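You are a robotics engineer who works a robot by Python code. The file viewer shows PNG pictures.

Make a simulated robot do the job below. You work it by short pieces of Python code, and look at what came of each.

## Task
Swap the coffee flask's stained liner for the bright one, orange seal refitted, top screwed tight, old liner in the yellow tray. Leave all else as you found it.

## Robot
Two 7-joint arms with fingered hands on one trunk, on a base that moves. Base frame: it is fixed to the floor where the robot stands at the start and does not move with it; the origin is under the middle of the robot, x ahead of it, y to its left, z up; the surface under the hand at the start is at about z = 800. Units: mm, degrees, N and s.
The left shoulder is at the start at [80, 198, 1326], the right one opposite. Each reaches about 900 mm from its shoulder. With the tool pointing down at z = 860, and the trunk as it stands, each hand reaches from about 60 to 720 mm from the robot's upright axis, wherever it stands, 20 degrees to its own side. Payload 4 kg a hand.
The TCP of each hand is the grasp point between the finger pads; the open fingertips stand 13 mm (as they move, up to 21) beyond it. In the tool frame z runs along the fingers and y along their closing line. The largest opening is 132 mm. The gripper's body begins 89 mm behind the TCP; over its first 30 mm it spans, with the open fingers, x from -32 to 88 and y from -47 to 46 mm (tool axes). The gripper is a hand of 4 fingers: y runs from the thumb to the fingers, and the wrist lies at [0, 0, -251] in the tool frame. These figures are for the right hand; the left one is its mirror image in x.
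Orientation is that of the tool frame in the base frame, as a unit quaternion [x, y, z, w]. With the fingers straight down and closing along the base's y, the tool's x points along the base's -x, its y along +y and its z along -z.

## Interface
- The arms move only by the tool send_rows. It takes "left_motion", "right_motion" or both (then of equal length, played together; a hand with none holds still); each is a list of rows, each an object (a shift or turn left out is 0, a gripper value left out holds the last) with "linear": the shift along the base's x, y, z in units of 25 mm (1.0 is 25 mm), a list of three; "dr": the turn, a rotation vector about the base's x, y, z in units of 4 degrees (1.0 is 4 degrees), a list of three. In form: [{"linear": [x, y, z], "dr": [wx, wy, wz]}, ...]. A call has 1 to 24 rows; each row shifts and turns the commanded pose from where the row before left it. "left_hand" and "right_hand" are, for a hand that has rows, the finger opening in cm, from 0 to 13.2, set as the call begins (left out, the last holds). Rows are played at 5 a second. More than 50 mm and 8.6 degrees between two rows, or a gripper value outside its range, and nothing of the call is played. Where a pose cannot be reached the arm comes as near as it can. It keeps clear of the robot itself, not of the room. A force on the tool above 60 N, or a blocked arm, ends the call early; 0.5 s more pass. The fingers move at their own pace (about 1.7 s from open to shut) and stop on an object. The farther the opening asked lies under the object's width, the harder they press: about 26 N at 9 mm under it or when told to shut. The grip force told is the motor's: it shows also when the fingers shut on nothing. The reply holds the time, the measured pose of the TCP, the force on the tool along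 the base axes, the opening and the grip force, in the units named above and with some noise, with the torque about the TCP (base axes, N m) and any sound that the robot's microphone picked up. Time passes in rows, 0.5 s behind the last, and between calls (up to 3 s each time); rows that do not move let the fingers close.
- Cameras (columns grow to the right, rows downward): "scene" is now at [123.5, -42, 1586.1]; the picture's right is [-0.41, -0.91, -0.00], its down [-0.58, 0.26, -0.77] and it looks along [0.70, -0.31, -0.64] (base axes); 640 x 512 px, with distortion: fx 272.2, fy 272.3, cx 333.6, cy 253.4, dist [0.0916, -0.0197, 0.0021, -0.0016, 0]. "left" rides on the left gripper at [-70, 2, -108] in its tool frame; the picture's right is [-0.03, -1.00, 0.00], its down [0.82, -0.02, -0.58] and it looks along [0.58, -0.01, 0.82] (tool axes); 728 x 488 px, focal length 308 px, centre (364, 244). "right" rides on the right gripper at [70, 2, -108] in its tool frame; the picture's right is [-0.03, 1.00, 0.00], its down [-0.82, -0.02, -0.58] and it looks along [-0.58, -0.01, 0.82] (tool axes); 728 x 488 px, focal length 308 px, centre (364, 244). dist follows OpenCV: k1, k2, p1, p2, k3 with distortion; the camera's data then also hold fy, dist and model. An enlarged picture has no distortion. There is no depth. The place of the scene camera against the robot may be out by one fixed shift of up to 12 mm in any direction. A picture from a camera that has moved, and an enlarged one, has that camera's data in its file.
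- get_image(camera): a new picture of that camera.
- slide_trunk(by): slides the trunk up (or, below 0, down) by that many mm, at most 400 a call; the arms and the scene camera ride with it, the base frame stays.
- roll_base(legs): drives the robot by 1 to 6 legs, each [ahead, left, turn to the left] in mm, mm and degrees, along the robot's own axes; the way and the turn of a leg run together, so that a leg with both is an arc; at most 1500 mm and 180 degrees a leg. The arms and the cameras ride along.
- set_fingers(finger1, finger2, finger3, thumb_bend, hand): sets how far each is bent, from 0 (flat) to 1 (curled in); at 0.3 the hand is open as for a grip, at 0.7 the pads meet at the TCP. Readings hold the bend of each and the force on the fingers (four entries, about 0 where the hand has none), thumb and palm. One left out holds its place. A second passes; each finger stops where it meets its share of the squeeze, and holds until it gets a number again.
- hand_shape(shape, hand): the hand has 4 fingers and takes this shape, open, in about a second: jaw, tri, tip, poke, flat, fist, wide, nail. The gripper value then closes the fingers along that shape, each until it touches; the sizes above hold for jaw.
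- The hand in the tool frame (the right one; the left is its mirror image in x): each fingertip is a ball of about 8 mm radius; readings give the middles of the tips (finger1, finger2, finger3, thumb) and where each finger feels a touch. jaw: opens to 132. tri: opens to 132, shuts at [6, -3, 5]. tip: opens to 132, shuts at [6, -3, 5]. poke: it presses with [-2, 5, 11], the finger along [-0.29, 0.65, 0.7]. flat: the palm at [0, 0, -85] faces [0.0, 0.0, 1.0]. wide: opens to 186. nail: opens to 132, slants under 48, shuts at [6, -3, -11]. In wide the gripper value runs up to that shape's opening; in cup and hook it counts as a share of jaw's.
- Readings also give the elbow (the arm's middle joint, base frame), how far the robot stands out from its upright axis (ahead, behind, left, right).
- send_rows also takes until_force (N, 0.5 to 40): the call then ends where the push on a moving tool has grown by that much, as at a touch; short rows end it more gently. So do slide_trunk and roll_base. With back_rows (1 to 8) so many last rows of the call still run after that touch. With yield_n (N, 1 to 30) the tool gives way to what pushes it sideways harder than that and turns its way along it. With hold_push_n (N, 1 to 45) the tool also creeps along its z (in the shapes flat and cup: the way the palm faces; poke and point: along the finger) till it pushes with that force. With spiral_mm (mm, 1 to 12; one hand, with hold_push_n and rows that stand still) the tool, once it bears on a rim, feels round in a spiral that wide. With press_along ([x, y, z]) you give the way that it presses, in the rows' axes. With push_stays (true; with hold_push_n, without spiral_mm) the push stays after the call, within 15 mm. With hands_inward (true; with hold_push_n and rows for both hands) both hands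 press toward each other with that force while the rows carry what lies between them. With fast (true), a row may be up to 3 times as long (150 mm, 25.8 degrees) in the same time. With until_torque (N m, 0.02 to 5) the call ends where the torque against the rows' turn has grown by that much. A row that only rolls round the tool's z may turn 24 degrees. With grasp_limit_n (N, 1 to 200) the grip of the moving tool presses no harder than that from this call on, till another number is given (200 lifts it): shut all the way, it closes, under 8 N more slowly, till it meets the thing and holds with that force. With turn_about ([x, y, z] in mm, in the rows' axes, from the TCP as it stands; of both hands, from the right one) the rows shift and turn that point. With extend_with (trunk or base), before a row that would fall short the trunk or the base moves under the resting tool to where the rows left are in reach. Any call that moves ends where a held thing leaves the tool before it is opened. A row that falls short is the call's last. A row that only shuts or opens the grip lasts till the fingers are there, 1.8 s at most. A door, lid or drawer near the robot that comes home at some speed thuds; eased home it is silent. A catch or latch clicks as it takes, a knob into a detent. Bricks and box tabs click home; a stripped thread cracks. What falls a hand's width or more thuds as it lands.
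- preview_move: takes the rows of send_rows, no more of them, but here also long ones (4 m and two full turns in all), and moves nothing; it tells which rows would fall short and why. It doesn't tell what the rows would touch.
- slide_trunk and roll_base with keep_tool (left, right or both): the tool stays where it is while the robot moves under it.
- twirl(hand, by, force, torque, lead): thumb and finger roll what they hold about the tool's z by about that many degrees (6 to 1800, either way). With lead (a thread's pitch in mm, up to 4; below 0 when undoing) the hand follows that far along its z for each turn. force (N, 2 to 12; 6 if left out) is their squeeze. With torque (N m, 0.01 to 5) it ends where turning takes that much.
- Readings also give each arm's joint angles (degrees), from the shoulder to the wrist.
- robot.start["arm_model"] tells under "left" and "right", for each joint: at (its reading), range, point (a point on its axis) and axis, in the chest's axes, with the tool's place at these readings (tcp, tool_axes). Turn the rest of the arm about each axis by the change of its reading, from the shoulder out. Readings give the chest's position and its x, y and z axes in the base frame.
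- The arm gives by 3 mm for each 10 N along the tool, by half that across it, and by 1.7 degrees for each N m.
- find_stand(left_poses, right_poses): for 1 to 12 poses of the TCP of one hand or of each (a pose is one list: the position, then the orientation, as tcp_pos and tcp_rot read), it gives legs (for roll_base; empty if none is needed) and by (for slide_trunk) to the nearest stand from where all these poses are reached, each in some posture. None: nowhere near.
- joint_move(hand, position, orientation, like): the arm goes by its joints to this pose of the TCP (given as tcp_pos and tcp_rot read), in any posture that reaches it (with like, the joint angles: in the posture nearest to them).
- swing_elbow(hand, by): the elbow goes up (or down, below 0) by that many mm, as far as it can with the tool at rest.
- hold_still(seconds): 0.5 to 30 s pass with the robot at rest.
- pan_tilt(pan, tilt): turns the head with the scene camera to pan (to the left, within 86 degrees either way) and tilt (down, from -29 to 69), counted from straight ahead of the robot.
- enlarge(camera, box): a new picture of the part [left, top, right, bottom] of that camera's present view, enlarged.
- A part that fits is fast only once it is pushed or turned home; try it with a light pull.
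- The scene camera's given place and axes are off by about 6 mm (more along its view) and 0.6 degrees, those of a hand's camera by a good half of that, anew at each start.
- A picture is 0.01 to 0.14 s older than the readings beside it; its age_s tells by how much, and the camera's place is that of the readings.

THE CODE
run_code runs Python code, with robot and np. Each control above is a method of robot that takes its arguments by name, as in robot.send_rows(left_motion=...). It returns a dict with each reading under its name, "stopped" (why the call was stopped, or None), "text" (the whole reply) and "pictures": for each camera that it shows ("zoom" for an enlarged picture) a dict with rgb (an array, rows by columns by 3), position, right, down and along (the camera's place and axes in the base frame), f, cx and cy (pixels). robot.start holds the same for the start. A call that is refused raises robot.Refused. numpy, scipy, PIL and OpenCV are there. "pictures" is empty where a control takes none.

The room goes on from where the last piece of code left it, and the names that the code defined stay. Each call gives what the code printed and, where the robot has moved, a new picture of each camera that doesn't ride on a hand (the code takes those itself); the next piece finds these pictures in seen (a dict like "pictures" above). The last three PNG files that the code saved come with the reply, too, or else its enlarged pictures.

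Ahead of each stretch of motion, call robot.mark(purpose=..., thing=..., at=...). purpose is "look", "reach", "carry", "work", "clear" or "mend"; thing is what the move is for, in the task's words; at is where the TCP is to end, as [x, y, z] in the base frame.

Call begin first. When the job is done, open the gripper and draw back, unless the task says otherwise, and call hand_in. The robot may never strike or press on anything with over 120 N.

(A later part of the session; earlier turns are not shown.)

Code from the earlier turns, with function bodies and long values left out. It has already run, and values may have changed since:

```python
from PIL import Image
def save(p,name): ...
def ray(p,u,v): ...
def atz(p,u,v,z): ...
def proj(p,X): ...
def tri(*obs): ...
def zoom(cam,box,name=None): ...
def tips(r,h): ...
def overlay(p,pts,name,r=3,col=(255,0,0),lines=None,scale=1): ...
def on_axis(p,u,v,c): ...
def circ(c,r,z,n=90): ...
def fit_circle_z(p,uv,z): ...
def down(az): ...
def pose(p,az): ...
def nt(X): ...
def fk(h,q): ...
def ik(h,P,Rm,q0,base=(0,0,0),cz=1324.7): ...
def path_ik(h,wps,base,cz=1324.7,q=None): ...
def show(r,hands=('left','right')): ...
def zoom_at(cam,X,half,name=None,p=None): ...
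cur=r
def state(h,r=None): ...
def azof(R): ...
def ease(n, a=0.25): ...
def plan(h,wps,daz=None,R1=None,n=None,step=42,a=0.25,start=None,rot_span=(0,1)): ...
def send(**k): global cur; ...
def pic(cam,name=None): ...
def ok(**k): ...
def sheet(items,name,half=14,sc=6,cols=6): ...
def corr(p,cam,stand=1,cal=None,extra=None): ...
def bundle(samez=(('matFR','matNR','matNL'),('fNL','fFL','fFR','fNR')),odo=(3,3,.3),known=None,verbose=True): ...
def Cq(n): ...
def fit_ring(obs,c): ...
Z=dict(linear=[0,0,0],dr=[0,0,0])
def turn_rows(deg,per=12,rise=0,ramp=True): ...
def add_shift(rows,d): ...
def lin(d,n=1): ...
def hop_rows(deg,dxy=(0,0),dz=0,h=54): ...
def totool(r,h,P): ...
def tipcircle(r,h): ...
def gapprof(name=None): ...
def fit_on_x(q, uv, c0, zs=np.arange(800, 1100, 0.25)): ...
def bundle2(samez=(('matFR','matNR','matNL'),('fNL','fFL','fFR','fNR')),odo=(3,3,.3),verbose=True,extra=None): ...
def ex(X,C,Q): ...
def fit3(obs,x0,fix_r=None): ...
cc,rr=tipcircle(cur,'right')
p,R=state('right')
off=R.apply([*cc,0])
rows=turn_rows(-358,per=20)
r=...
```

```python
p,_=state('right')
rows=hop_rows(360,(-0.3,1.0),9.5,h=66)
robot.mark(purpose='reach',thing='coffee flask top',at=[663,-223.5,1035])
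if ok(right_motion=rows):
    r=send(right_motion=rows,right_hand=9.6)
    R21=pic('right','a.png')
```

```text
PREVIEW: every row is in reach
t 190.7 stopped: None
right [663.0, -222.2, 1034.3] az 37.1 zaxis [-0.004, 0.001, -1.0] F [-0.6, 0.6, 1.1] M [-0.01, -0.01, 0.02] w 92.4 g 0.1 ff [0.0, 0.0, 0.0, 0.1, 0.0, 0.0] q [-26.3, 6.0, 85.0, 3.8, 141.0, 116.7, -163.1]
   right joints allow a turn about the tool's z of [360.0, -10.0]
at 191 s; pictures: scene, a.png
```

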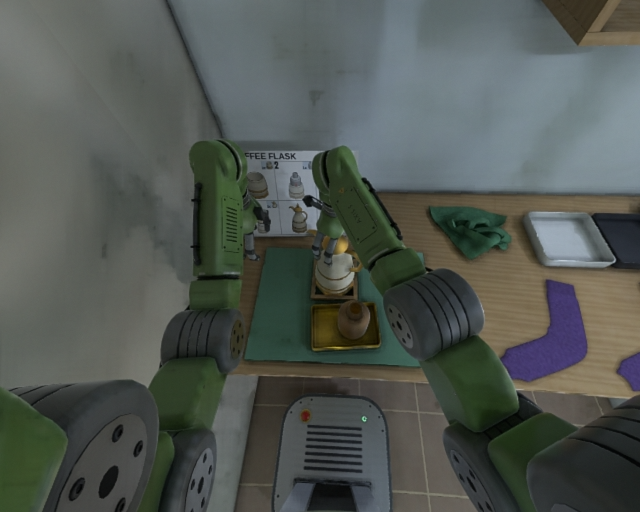

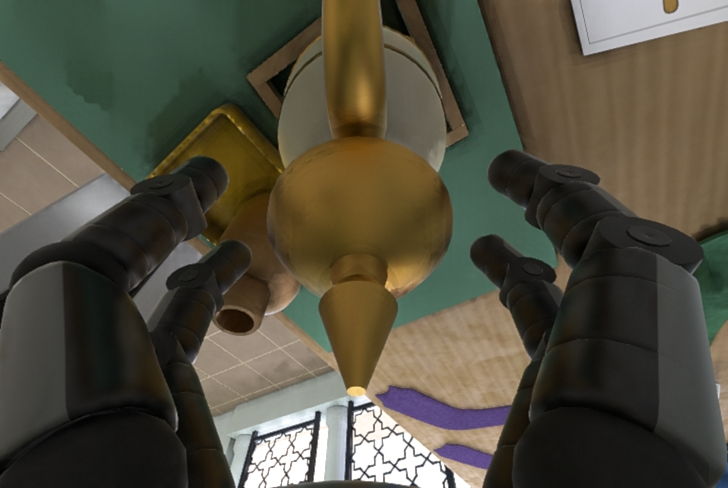

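```python
r=send(right_motion=[Z]*5,right_hand=3.0)
cc,rr=tipcircle(cur,'right'); p,R=state('right'); off=R.apply([*cc,0]); print(r['right_fingertips'],cc,p+off); RG=pic('right','a.png')
robot.mark(purpose='work',thing='coffee flask top',at=[663,-223.5,1030])
ang=[8,14,18,20,20,20,20,20,20,20,18,16,14,12,10,8,7,6,5,5,5,5,5,5]; print(sum(ang))
rows=[dict(linear=[0,0,-a_/360*3.6/25],dr=[0,0,-a_/4]) for a_ in ang]
if ok(right_motion=rows):
    r=send(right_motion=rows,turn_about=[float(off[0]),float(off[1]),0],until_torque=0.45)
    LB=zoom('left',[340,275,440,342],'b.png'); print(gapprof()); pic('right','c.png')
```

```text
t 193.7 stopped: None
right [663.2, -223.1, 1032.9] az 37.3 zaxis [-0.006, -0.002, -1.0] F [0.7, -0.1, -1.6] M [-0.12, -0.03, 0.04] w 46.9 g 26.2 ff [25.1, 24.8, 21.7, 0.1, 24.8, 0.0] q [-26.4, 5.6, 85.1, 3.9, 140.9, 116.5, -163.0]
   left_mean force [0.13, -0.03, 0.12]
   right_mean force [-0.2, -0.22, -0.1]
   right_touch [[16.2, 26.1, 3.5], [-16.1, 25.2, 4.2], [-16.7, -26.2, 2.0], [17.6, -29.7, -4.1]]
   right joints allow a turn about the tool's z of [360.0, -10.0]
[[18.5, 30.3, 4.9], [-17.4, 29.4, 5.3], [-17.7, -30.4, 4.8], [19.0, -32.2, 4.7]] [ 1.7 -0.9] [ 664.1 -221.4 1032.9]
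301
PREVIEW: every row is in reach
t 199.0 stopped: None
right [664.5, -223.3, 1029.7] az 96.5 zaxis [-0.001, 0.001, -1.0] F [0.4, -0.3, -0.4] M [-0.08, -0.08, 0.32] w 46.4 g 25.7 ff [26.9, 24.4, 23.0, 0.0, 24.4, 0.1] q [-26.3, 13.4, 41.2, 58.8, 118.6, 149.5, 115.1]
   right_touch [[16.4, 26.3, 2.6], [-16.1, 25.8, 2.8], [-16.0, -26.2, 2.3], [17.1, -30.5, -4.4]]
   right joints allow a turn about the tool's z of [70.0, -310.0]
(4358.6, [161, 185, 333, 361, 381, 421, 434, 444, 447, 471], [4.57, 28.18, 5.33, 3.81, 7.62, 2.48, 1.9, 0.57, 4.57])
at 199 s; pictures: scene, a.png, b.png, c.png
```

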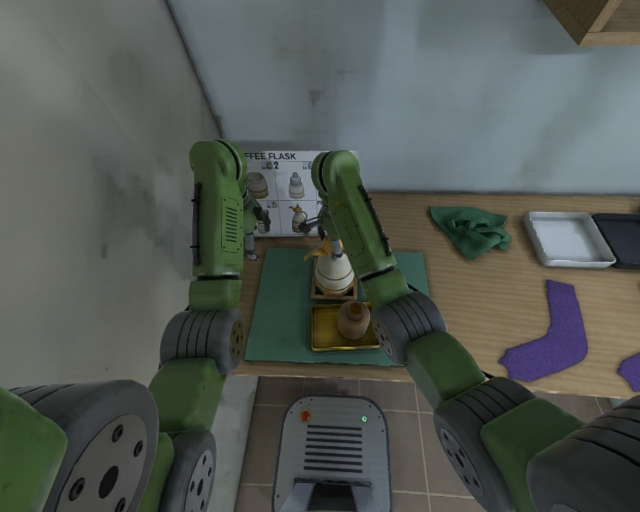

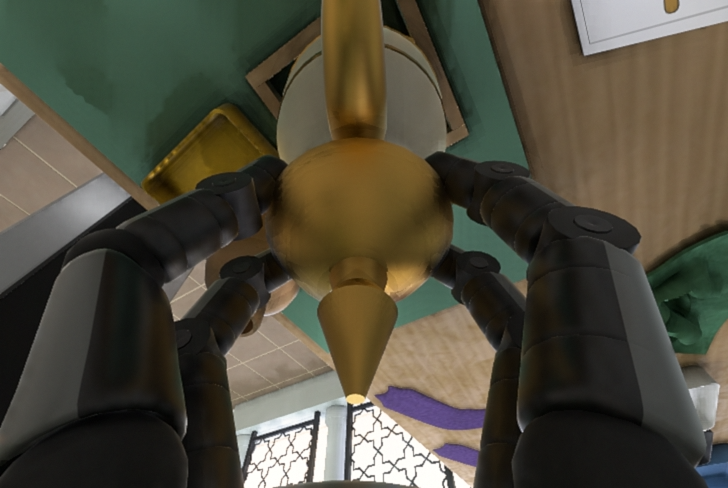

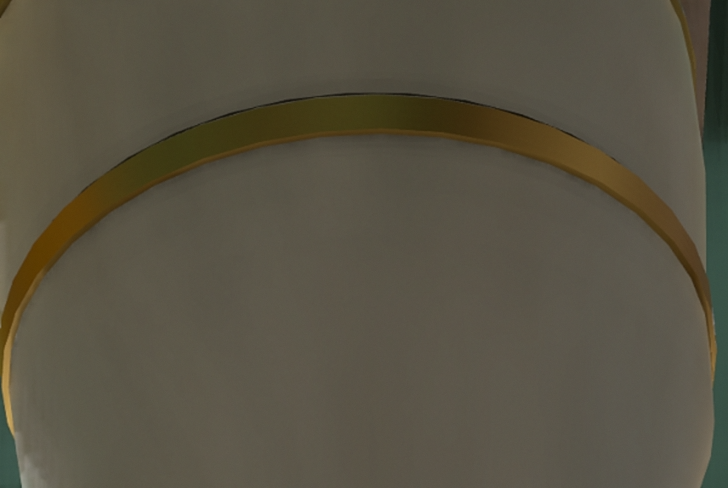

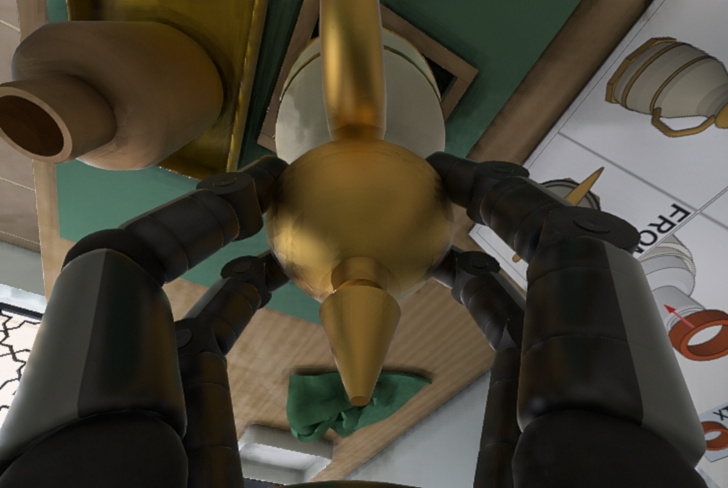

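```python
p,R=state('right'); off=R.apply([*cc,0])
rows=[dict(linear=[0,0,-2.5/360*3/25],dr=[0,0,-2.5/4]) for _ in range(20)]
r=send(right_motion=rows,turn_about=[float(off[0]),float(off[1]),0],until_torque=0.65)
LB=zoom('left',[340,275,440,342],'b.png'); print(gapprof()); pic('right','c.png'); zoom_at('scene',[662,-222,930],50,'a.png');
```

```text
t 200.8 stopped: stopped in row 7 (right hand): the torque grew by the amount asked; the commanded pose is now the measured one
right [665.2, -222.4, 1029.7] az 85.1 zaxis [-0.0, -0.003, -1.0] F [-0.2, -1.0, 0.4] M [0.0, -0.07, 0.41] w 46.4 g 25.7 ff [27.7, 24.5, 24.9, 0.0, 23.7, 0.0] q [-26.4, 14.5, 38.2, 61.2, 117.4, 150.8, 125.6]
   right_touch [[16.5, 26.7, 4.0], [-16.3, 25.9, 2.7], [-16.4, -24.2, 1.9], [16.2, -30.5, -4.5]]
   right joints allow a turn about the tool's z of [50.0, -320.0]
   stopped in row 7 (right hand) the torque grew by the amount asked; the commanded pose is now the measured one
(4358.6, [160, 185, 332, 359, 381, 419, 432, 444, 447, 470], [4.76, 27.99, 5.14, 4.19, 7.24, 2.48, 2.29, 0.57, 4.38])
at 201 s; pictures: scene, b.png, c.png, a.png
```

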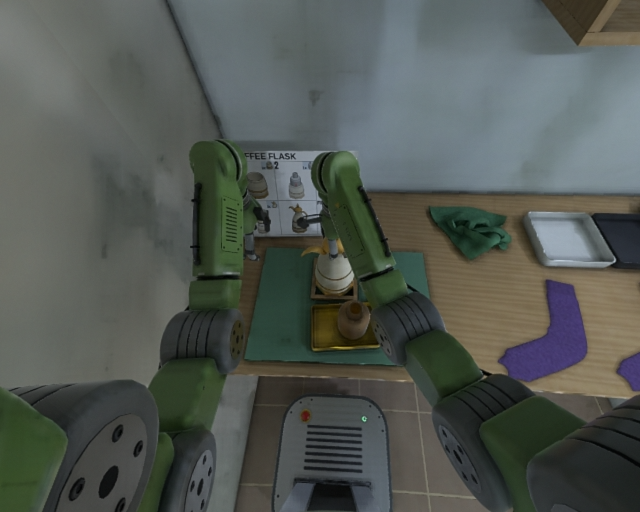

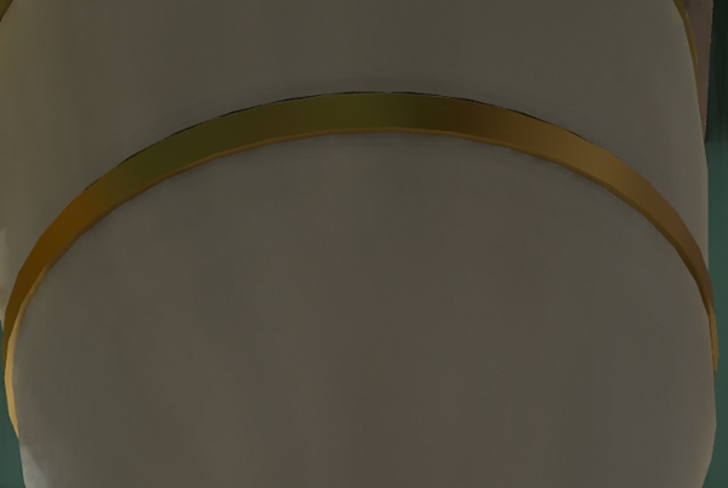

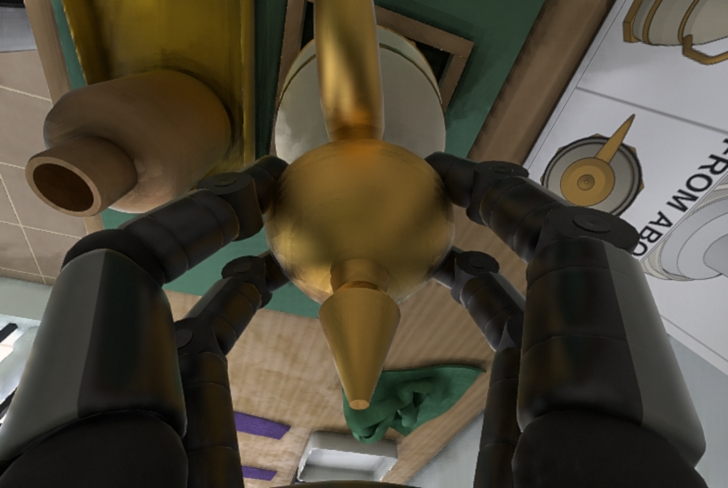

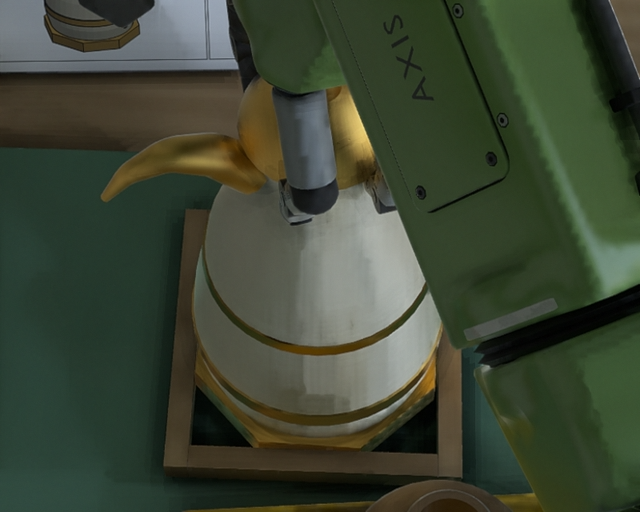

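```python
def spout_az():
    z=zoom_at('scene',[690,-140,1030],20); return z
Sa=spout_az()
p,R=state('right'); off=R.apply([*cc,0])
rows=[dict(linear=[0,0,0],dr=[0,0,-1.2/4]) for _ in range(16)]
r=send(right_motion=rows,turn_about=[float(off[0]),float(off[1]),0],until_torque=0.95)
Sb=spout_az()
a=np.array(Sa['rgb']).astype(float); b=np.array(Sb['rgb']).astype(float)
Image.fromarray(np.stack([a[...,0],b[...,0],b[...,0]],2).astype(np.uint8)).save('a.png'); pic('right','c.png');
```

```text
t 202.2 stopped: stopped in row 4 (right hand): the torque grew by the amount asked; the commanded pose is now the measured one
right [665.1, -222.5, 1029.4] az 84.2 zaxis [0.003, -0.003, -1.0] F [-1.8, 0.9, 1.0] M [0.0, -0.07, 0.7] w 46.4 g 25.8 ff [28.8, 23.2, 25.6, 0.1, 23.4, 0.1] q [-26.4, 14.6, 37.7, 61.8, 117.4, 150.6, 126.5]
   right_touch [[16.4, 25.7, 2.8], [-17.1, 24.8, 3.6], [-15.8, -25.0, 2.4], [17.0, -30.1, -4.8]]
   right joints allow a turn about the tool's z of [50.0, -320.0]
   stopped in row 4 (right hand) the torque grew by the amount asked; the commanded pose is now the measured one
at 202 s; pictures: scene, a.png, c.png
```

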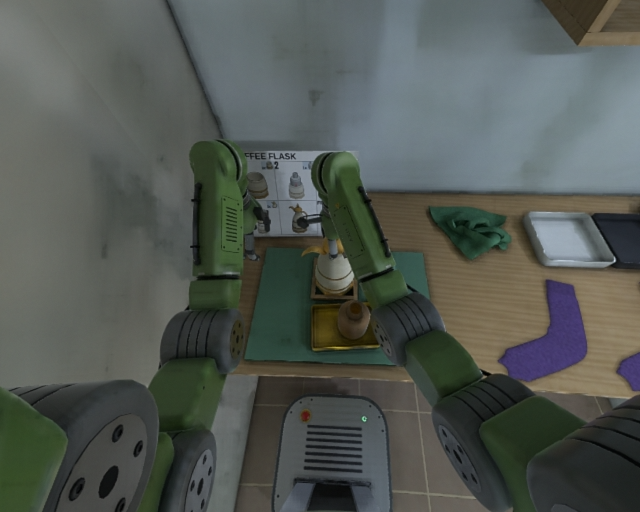

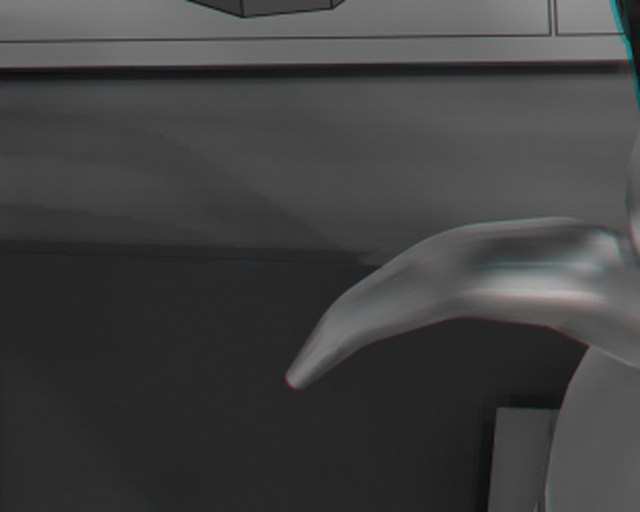

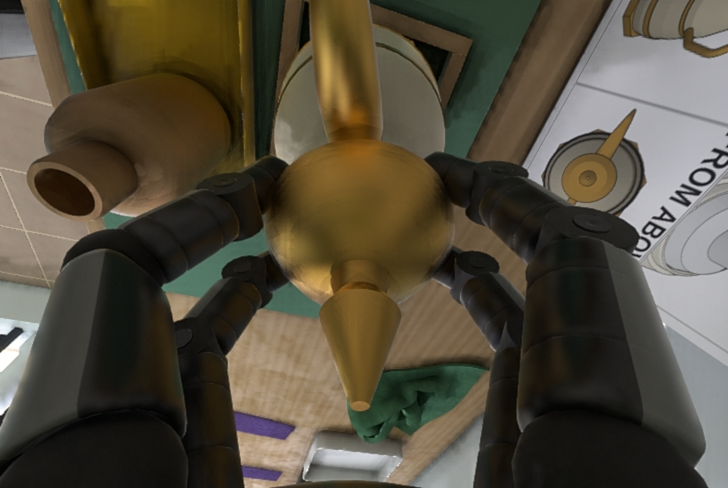

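```python
robot.mark(purpose='clear',thing='coffee flask top',at=[585,-440,1115])
rows=[Z,Z]+plan('right',[[664.5,-223,1085],[660,-240,1120],[630,-335,1120],[585,-440,1115]],daz=0,step=34)
if ok(right_motion=rows):
    r=send(right_motion=rows,right_hand=11.0)
    zoom_at('scene',[600,-200,870],110,'a.png'); zoom_at('scene',[662,-222,960],52,'b.png'); pic('left','c.png')
    q=corr(zoom_at('scene',[662,-222,960],52),'scene'); print('tip expected px',proj(q,[662.9,-222.3,1100.4]))
```

```text
PREVIEW: every row is in reach
t 207.7 stopped: None
right [584.3, -443.5, 1111.7] az 82.9 zaxis [0.004, -0.004, -1.0] F [0.4, -0.8, 0.5] M [0.06, -0.01, -0.02] w 109.7 g 0.2 ff [0.0, 0.0, 0.0, 0.0, 0.0, 0.0] q [1.8, -1.7, 78.0, 41.4, 107.6, 161.8, 89.8]
   right joints allow a turn about the tool's z of [80.0, -280.0]
tip expected px [325.3  76. ]
at 208 s; pictures: scene, a.png, b.png, c.png
```

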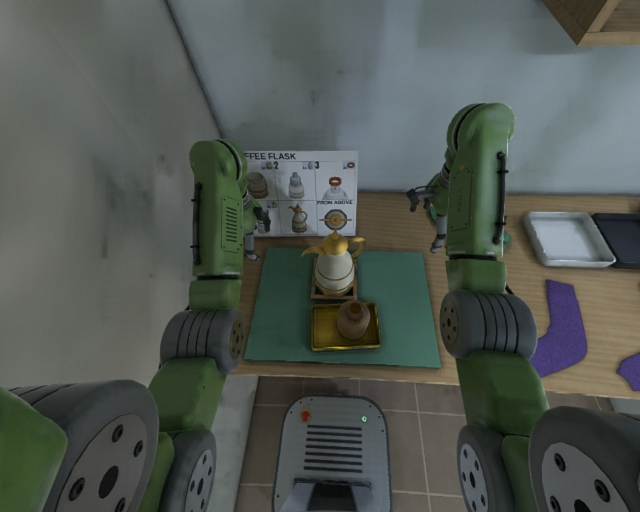

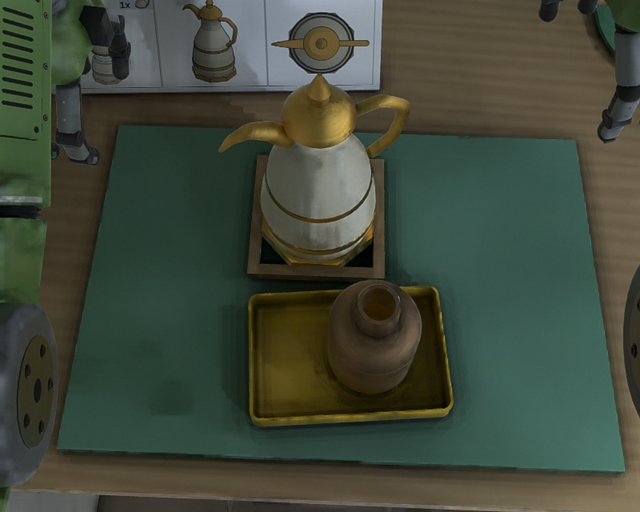

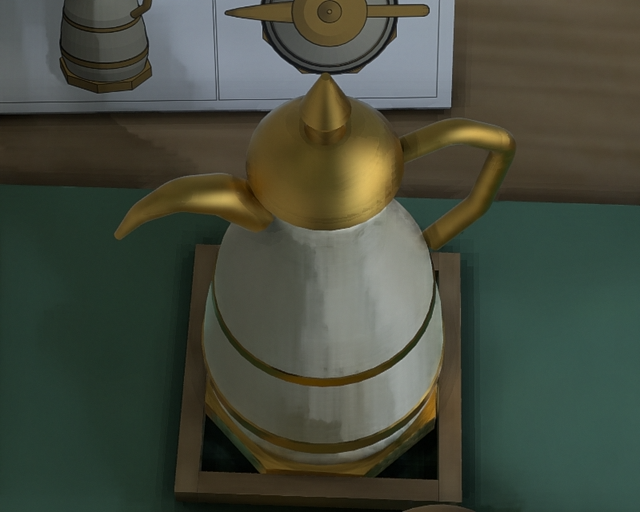

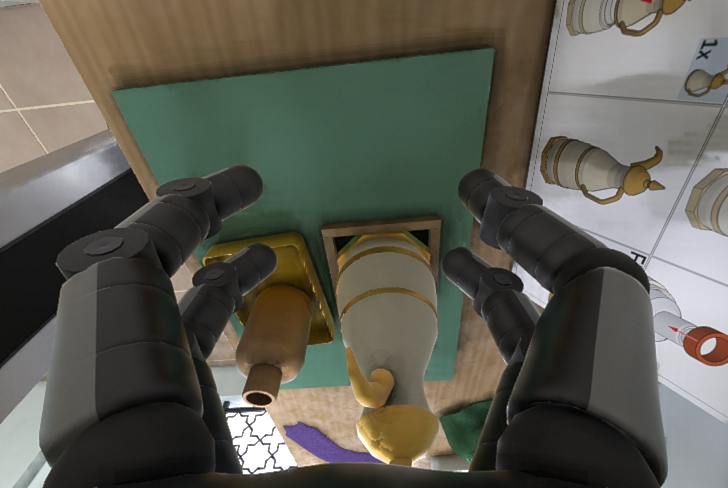

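Request:
hand_in()

```text
Handed in.
```

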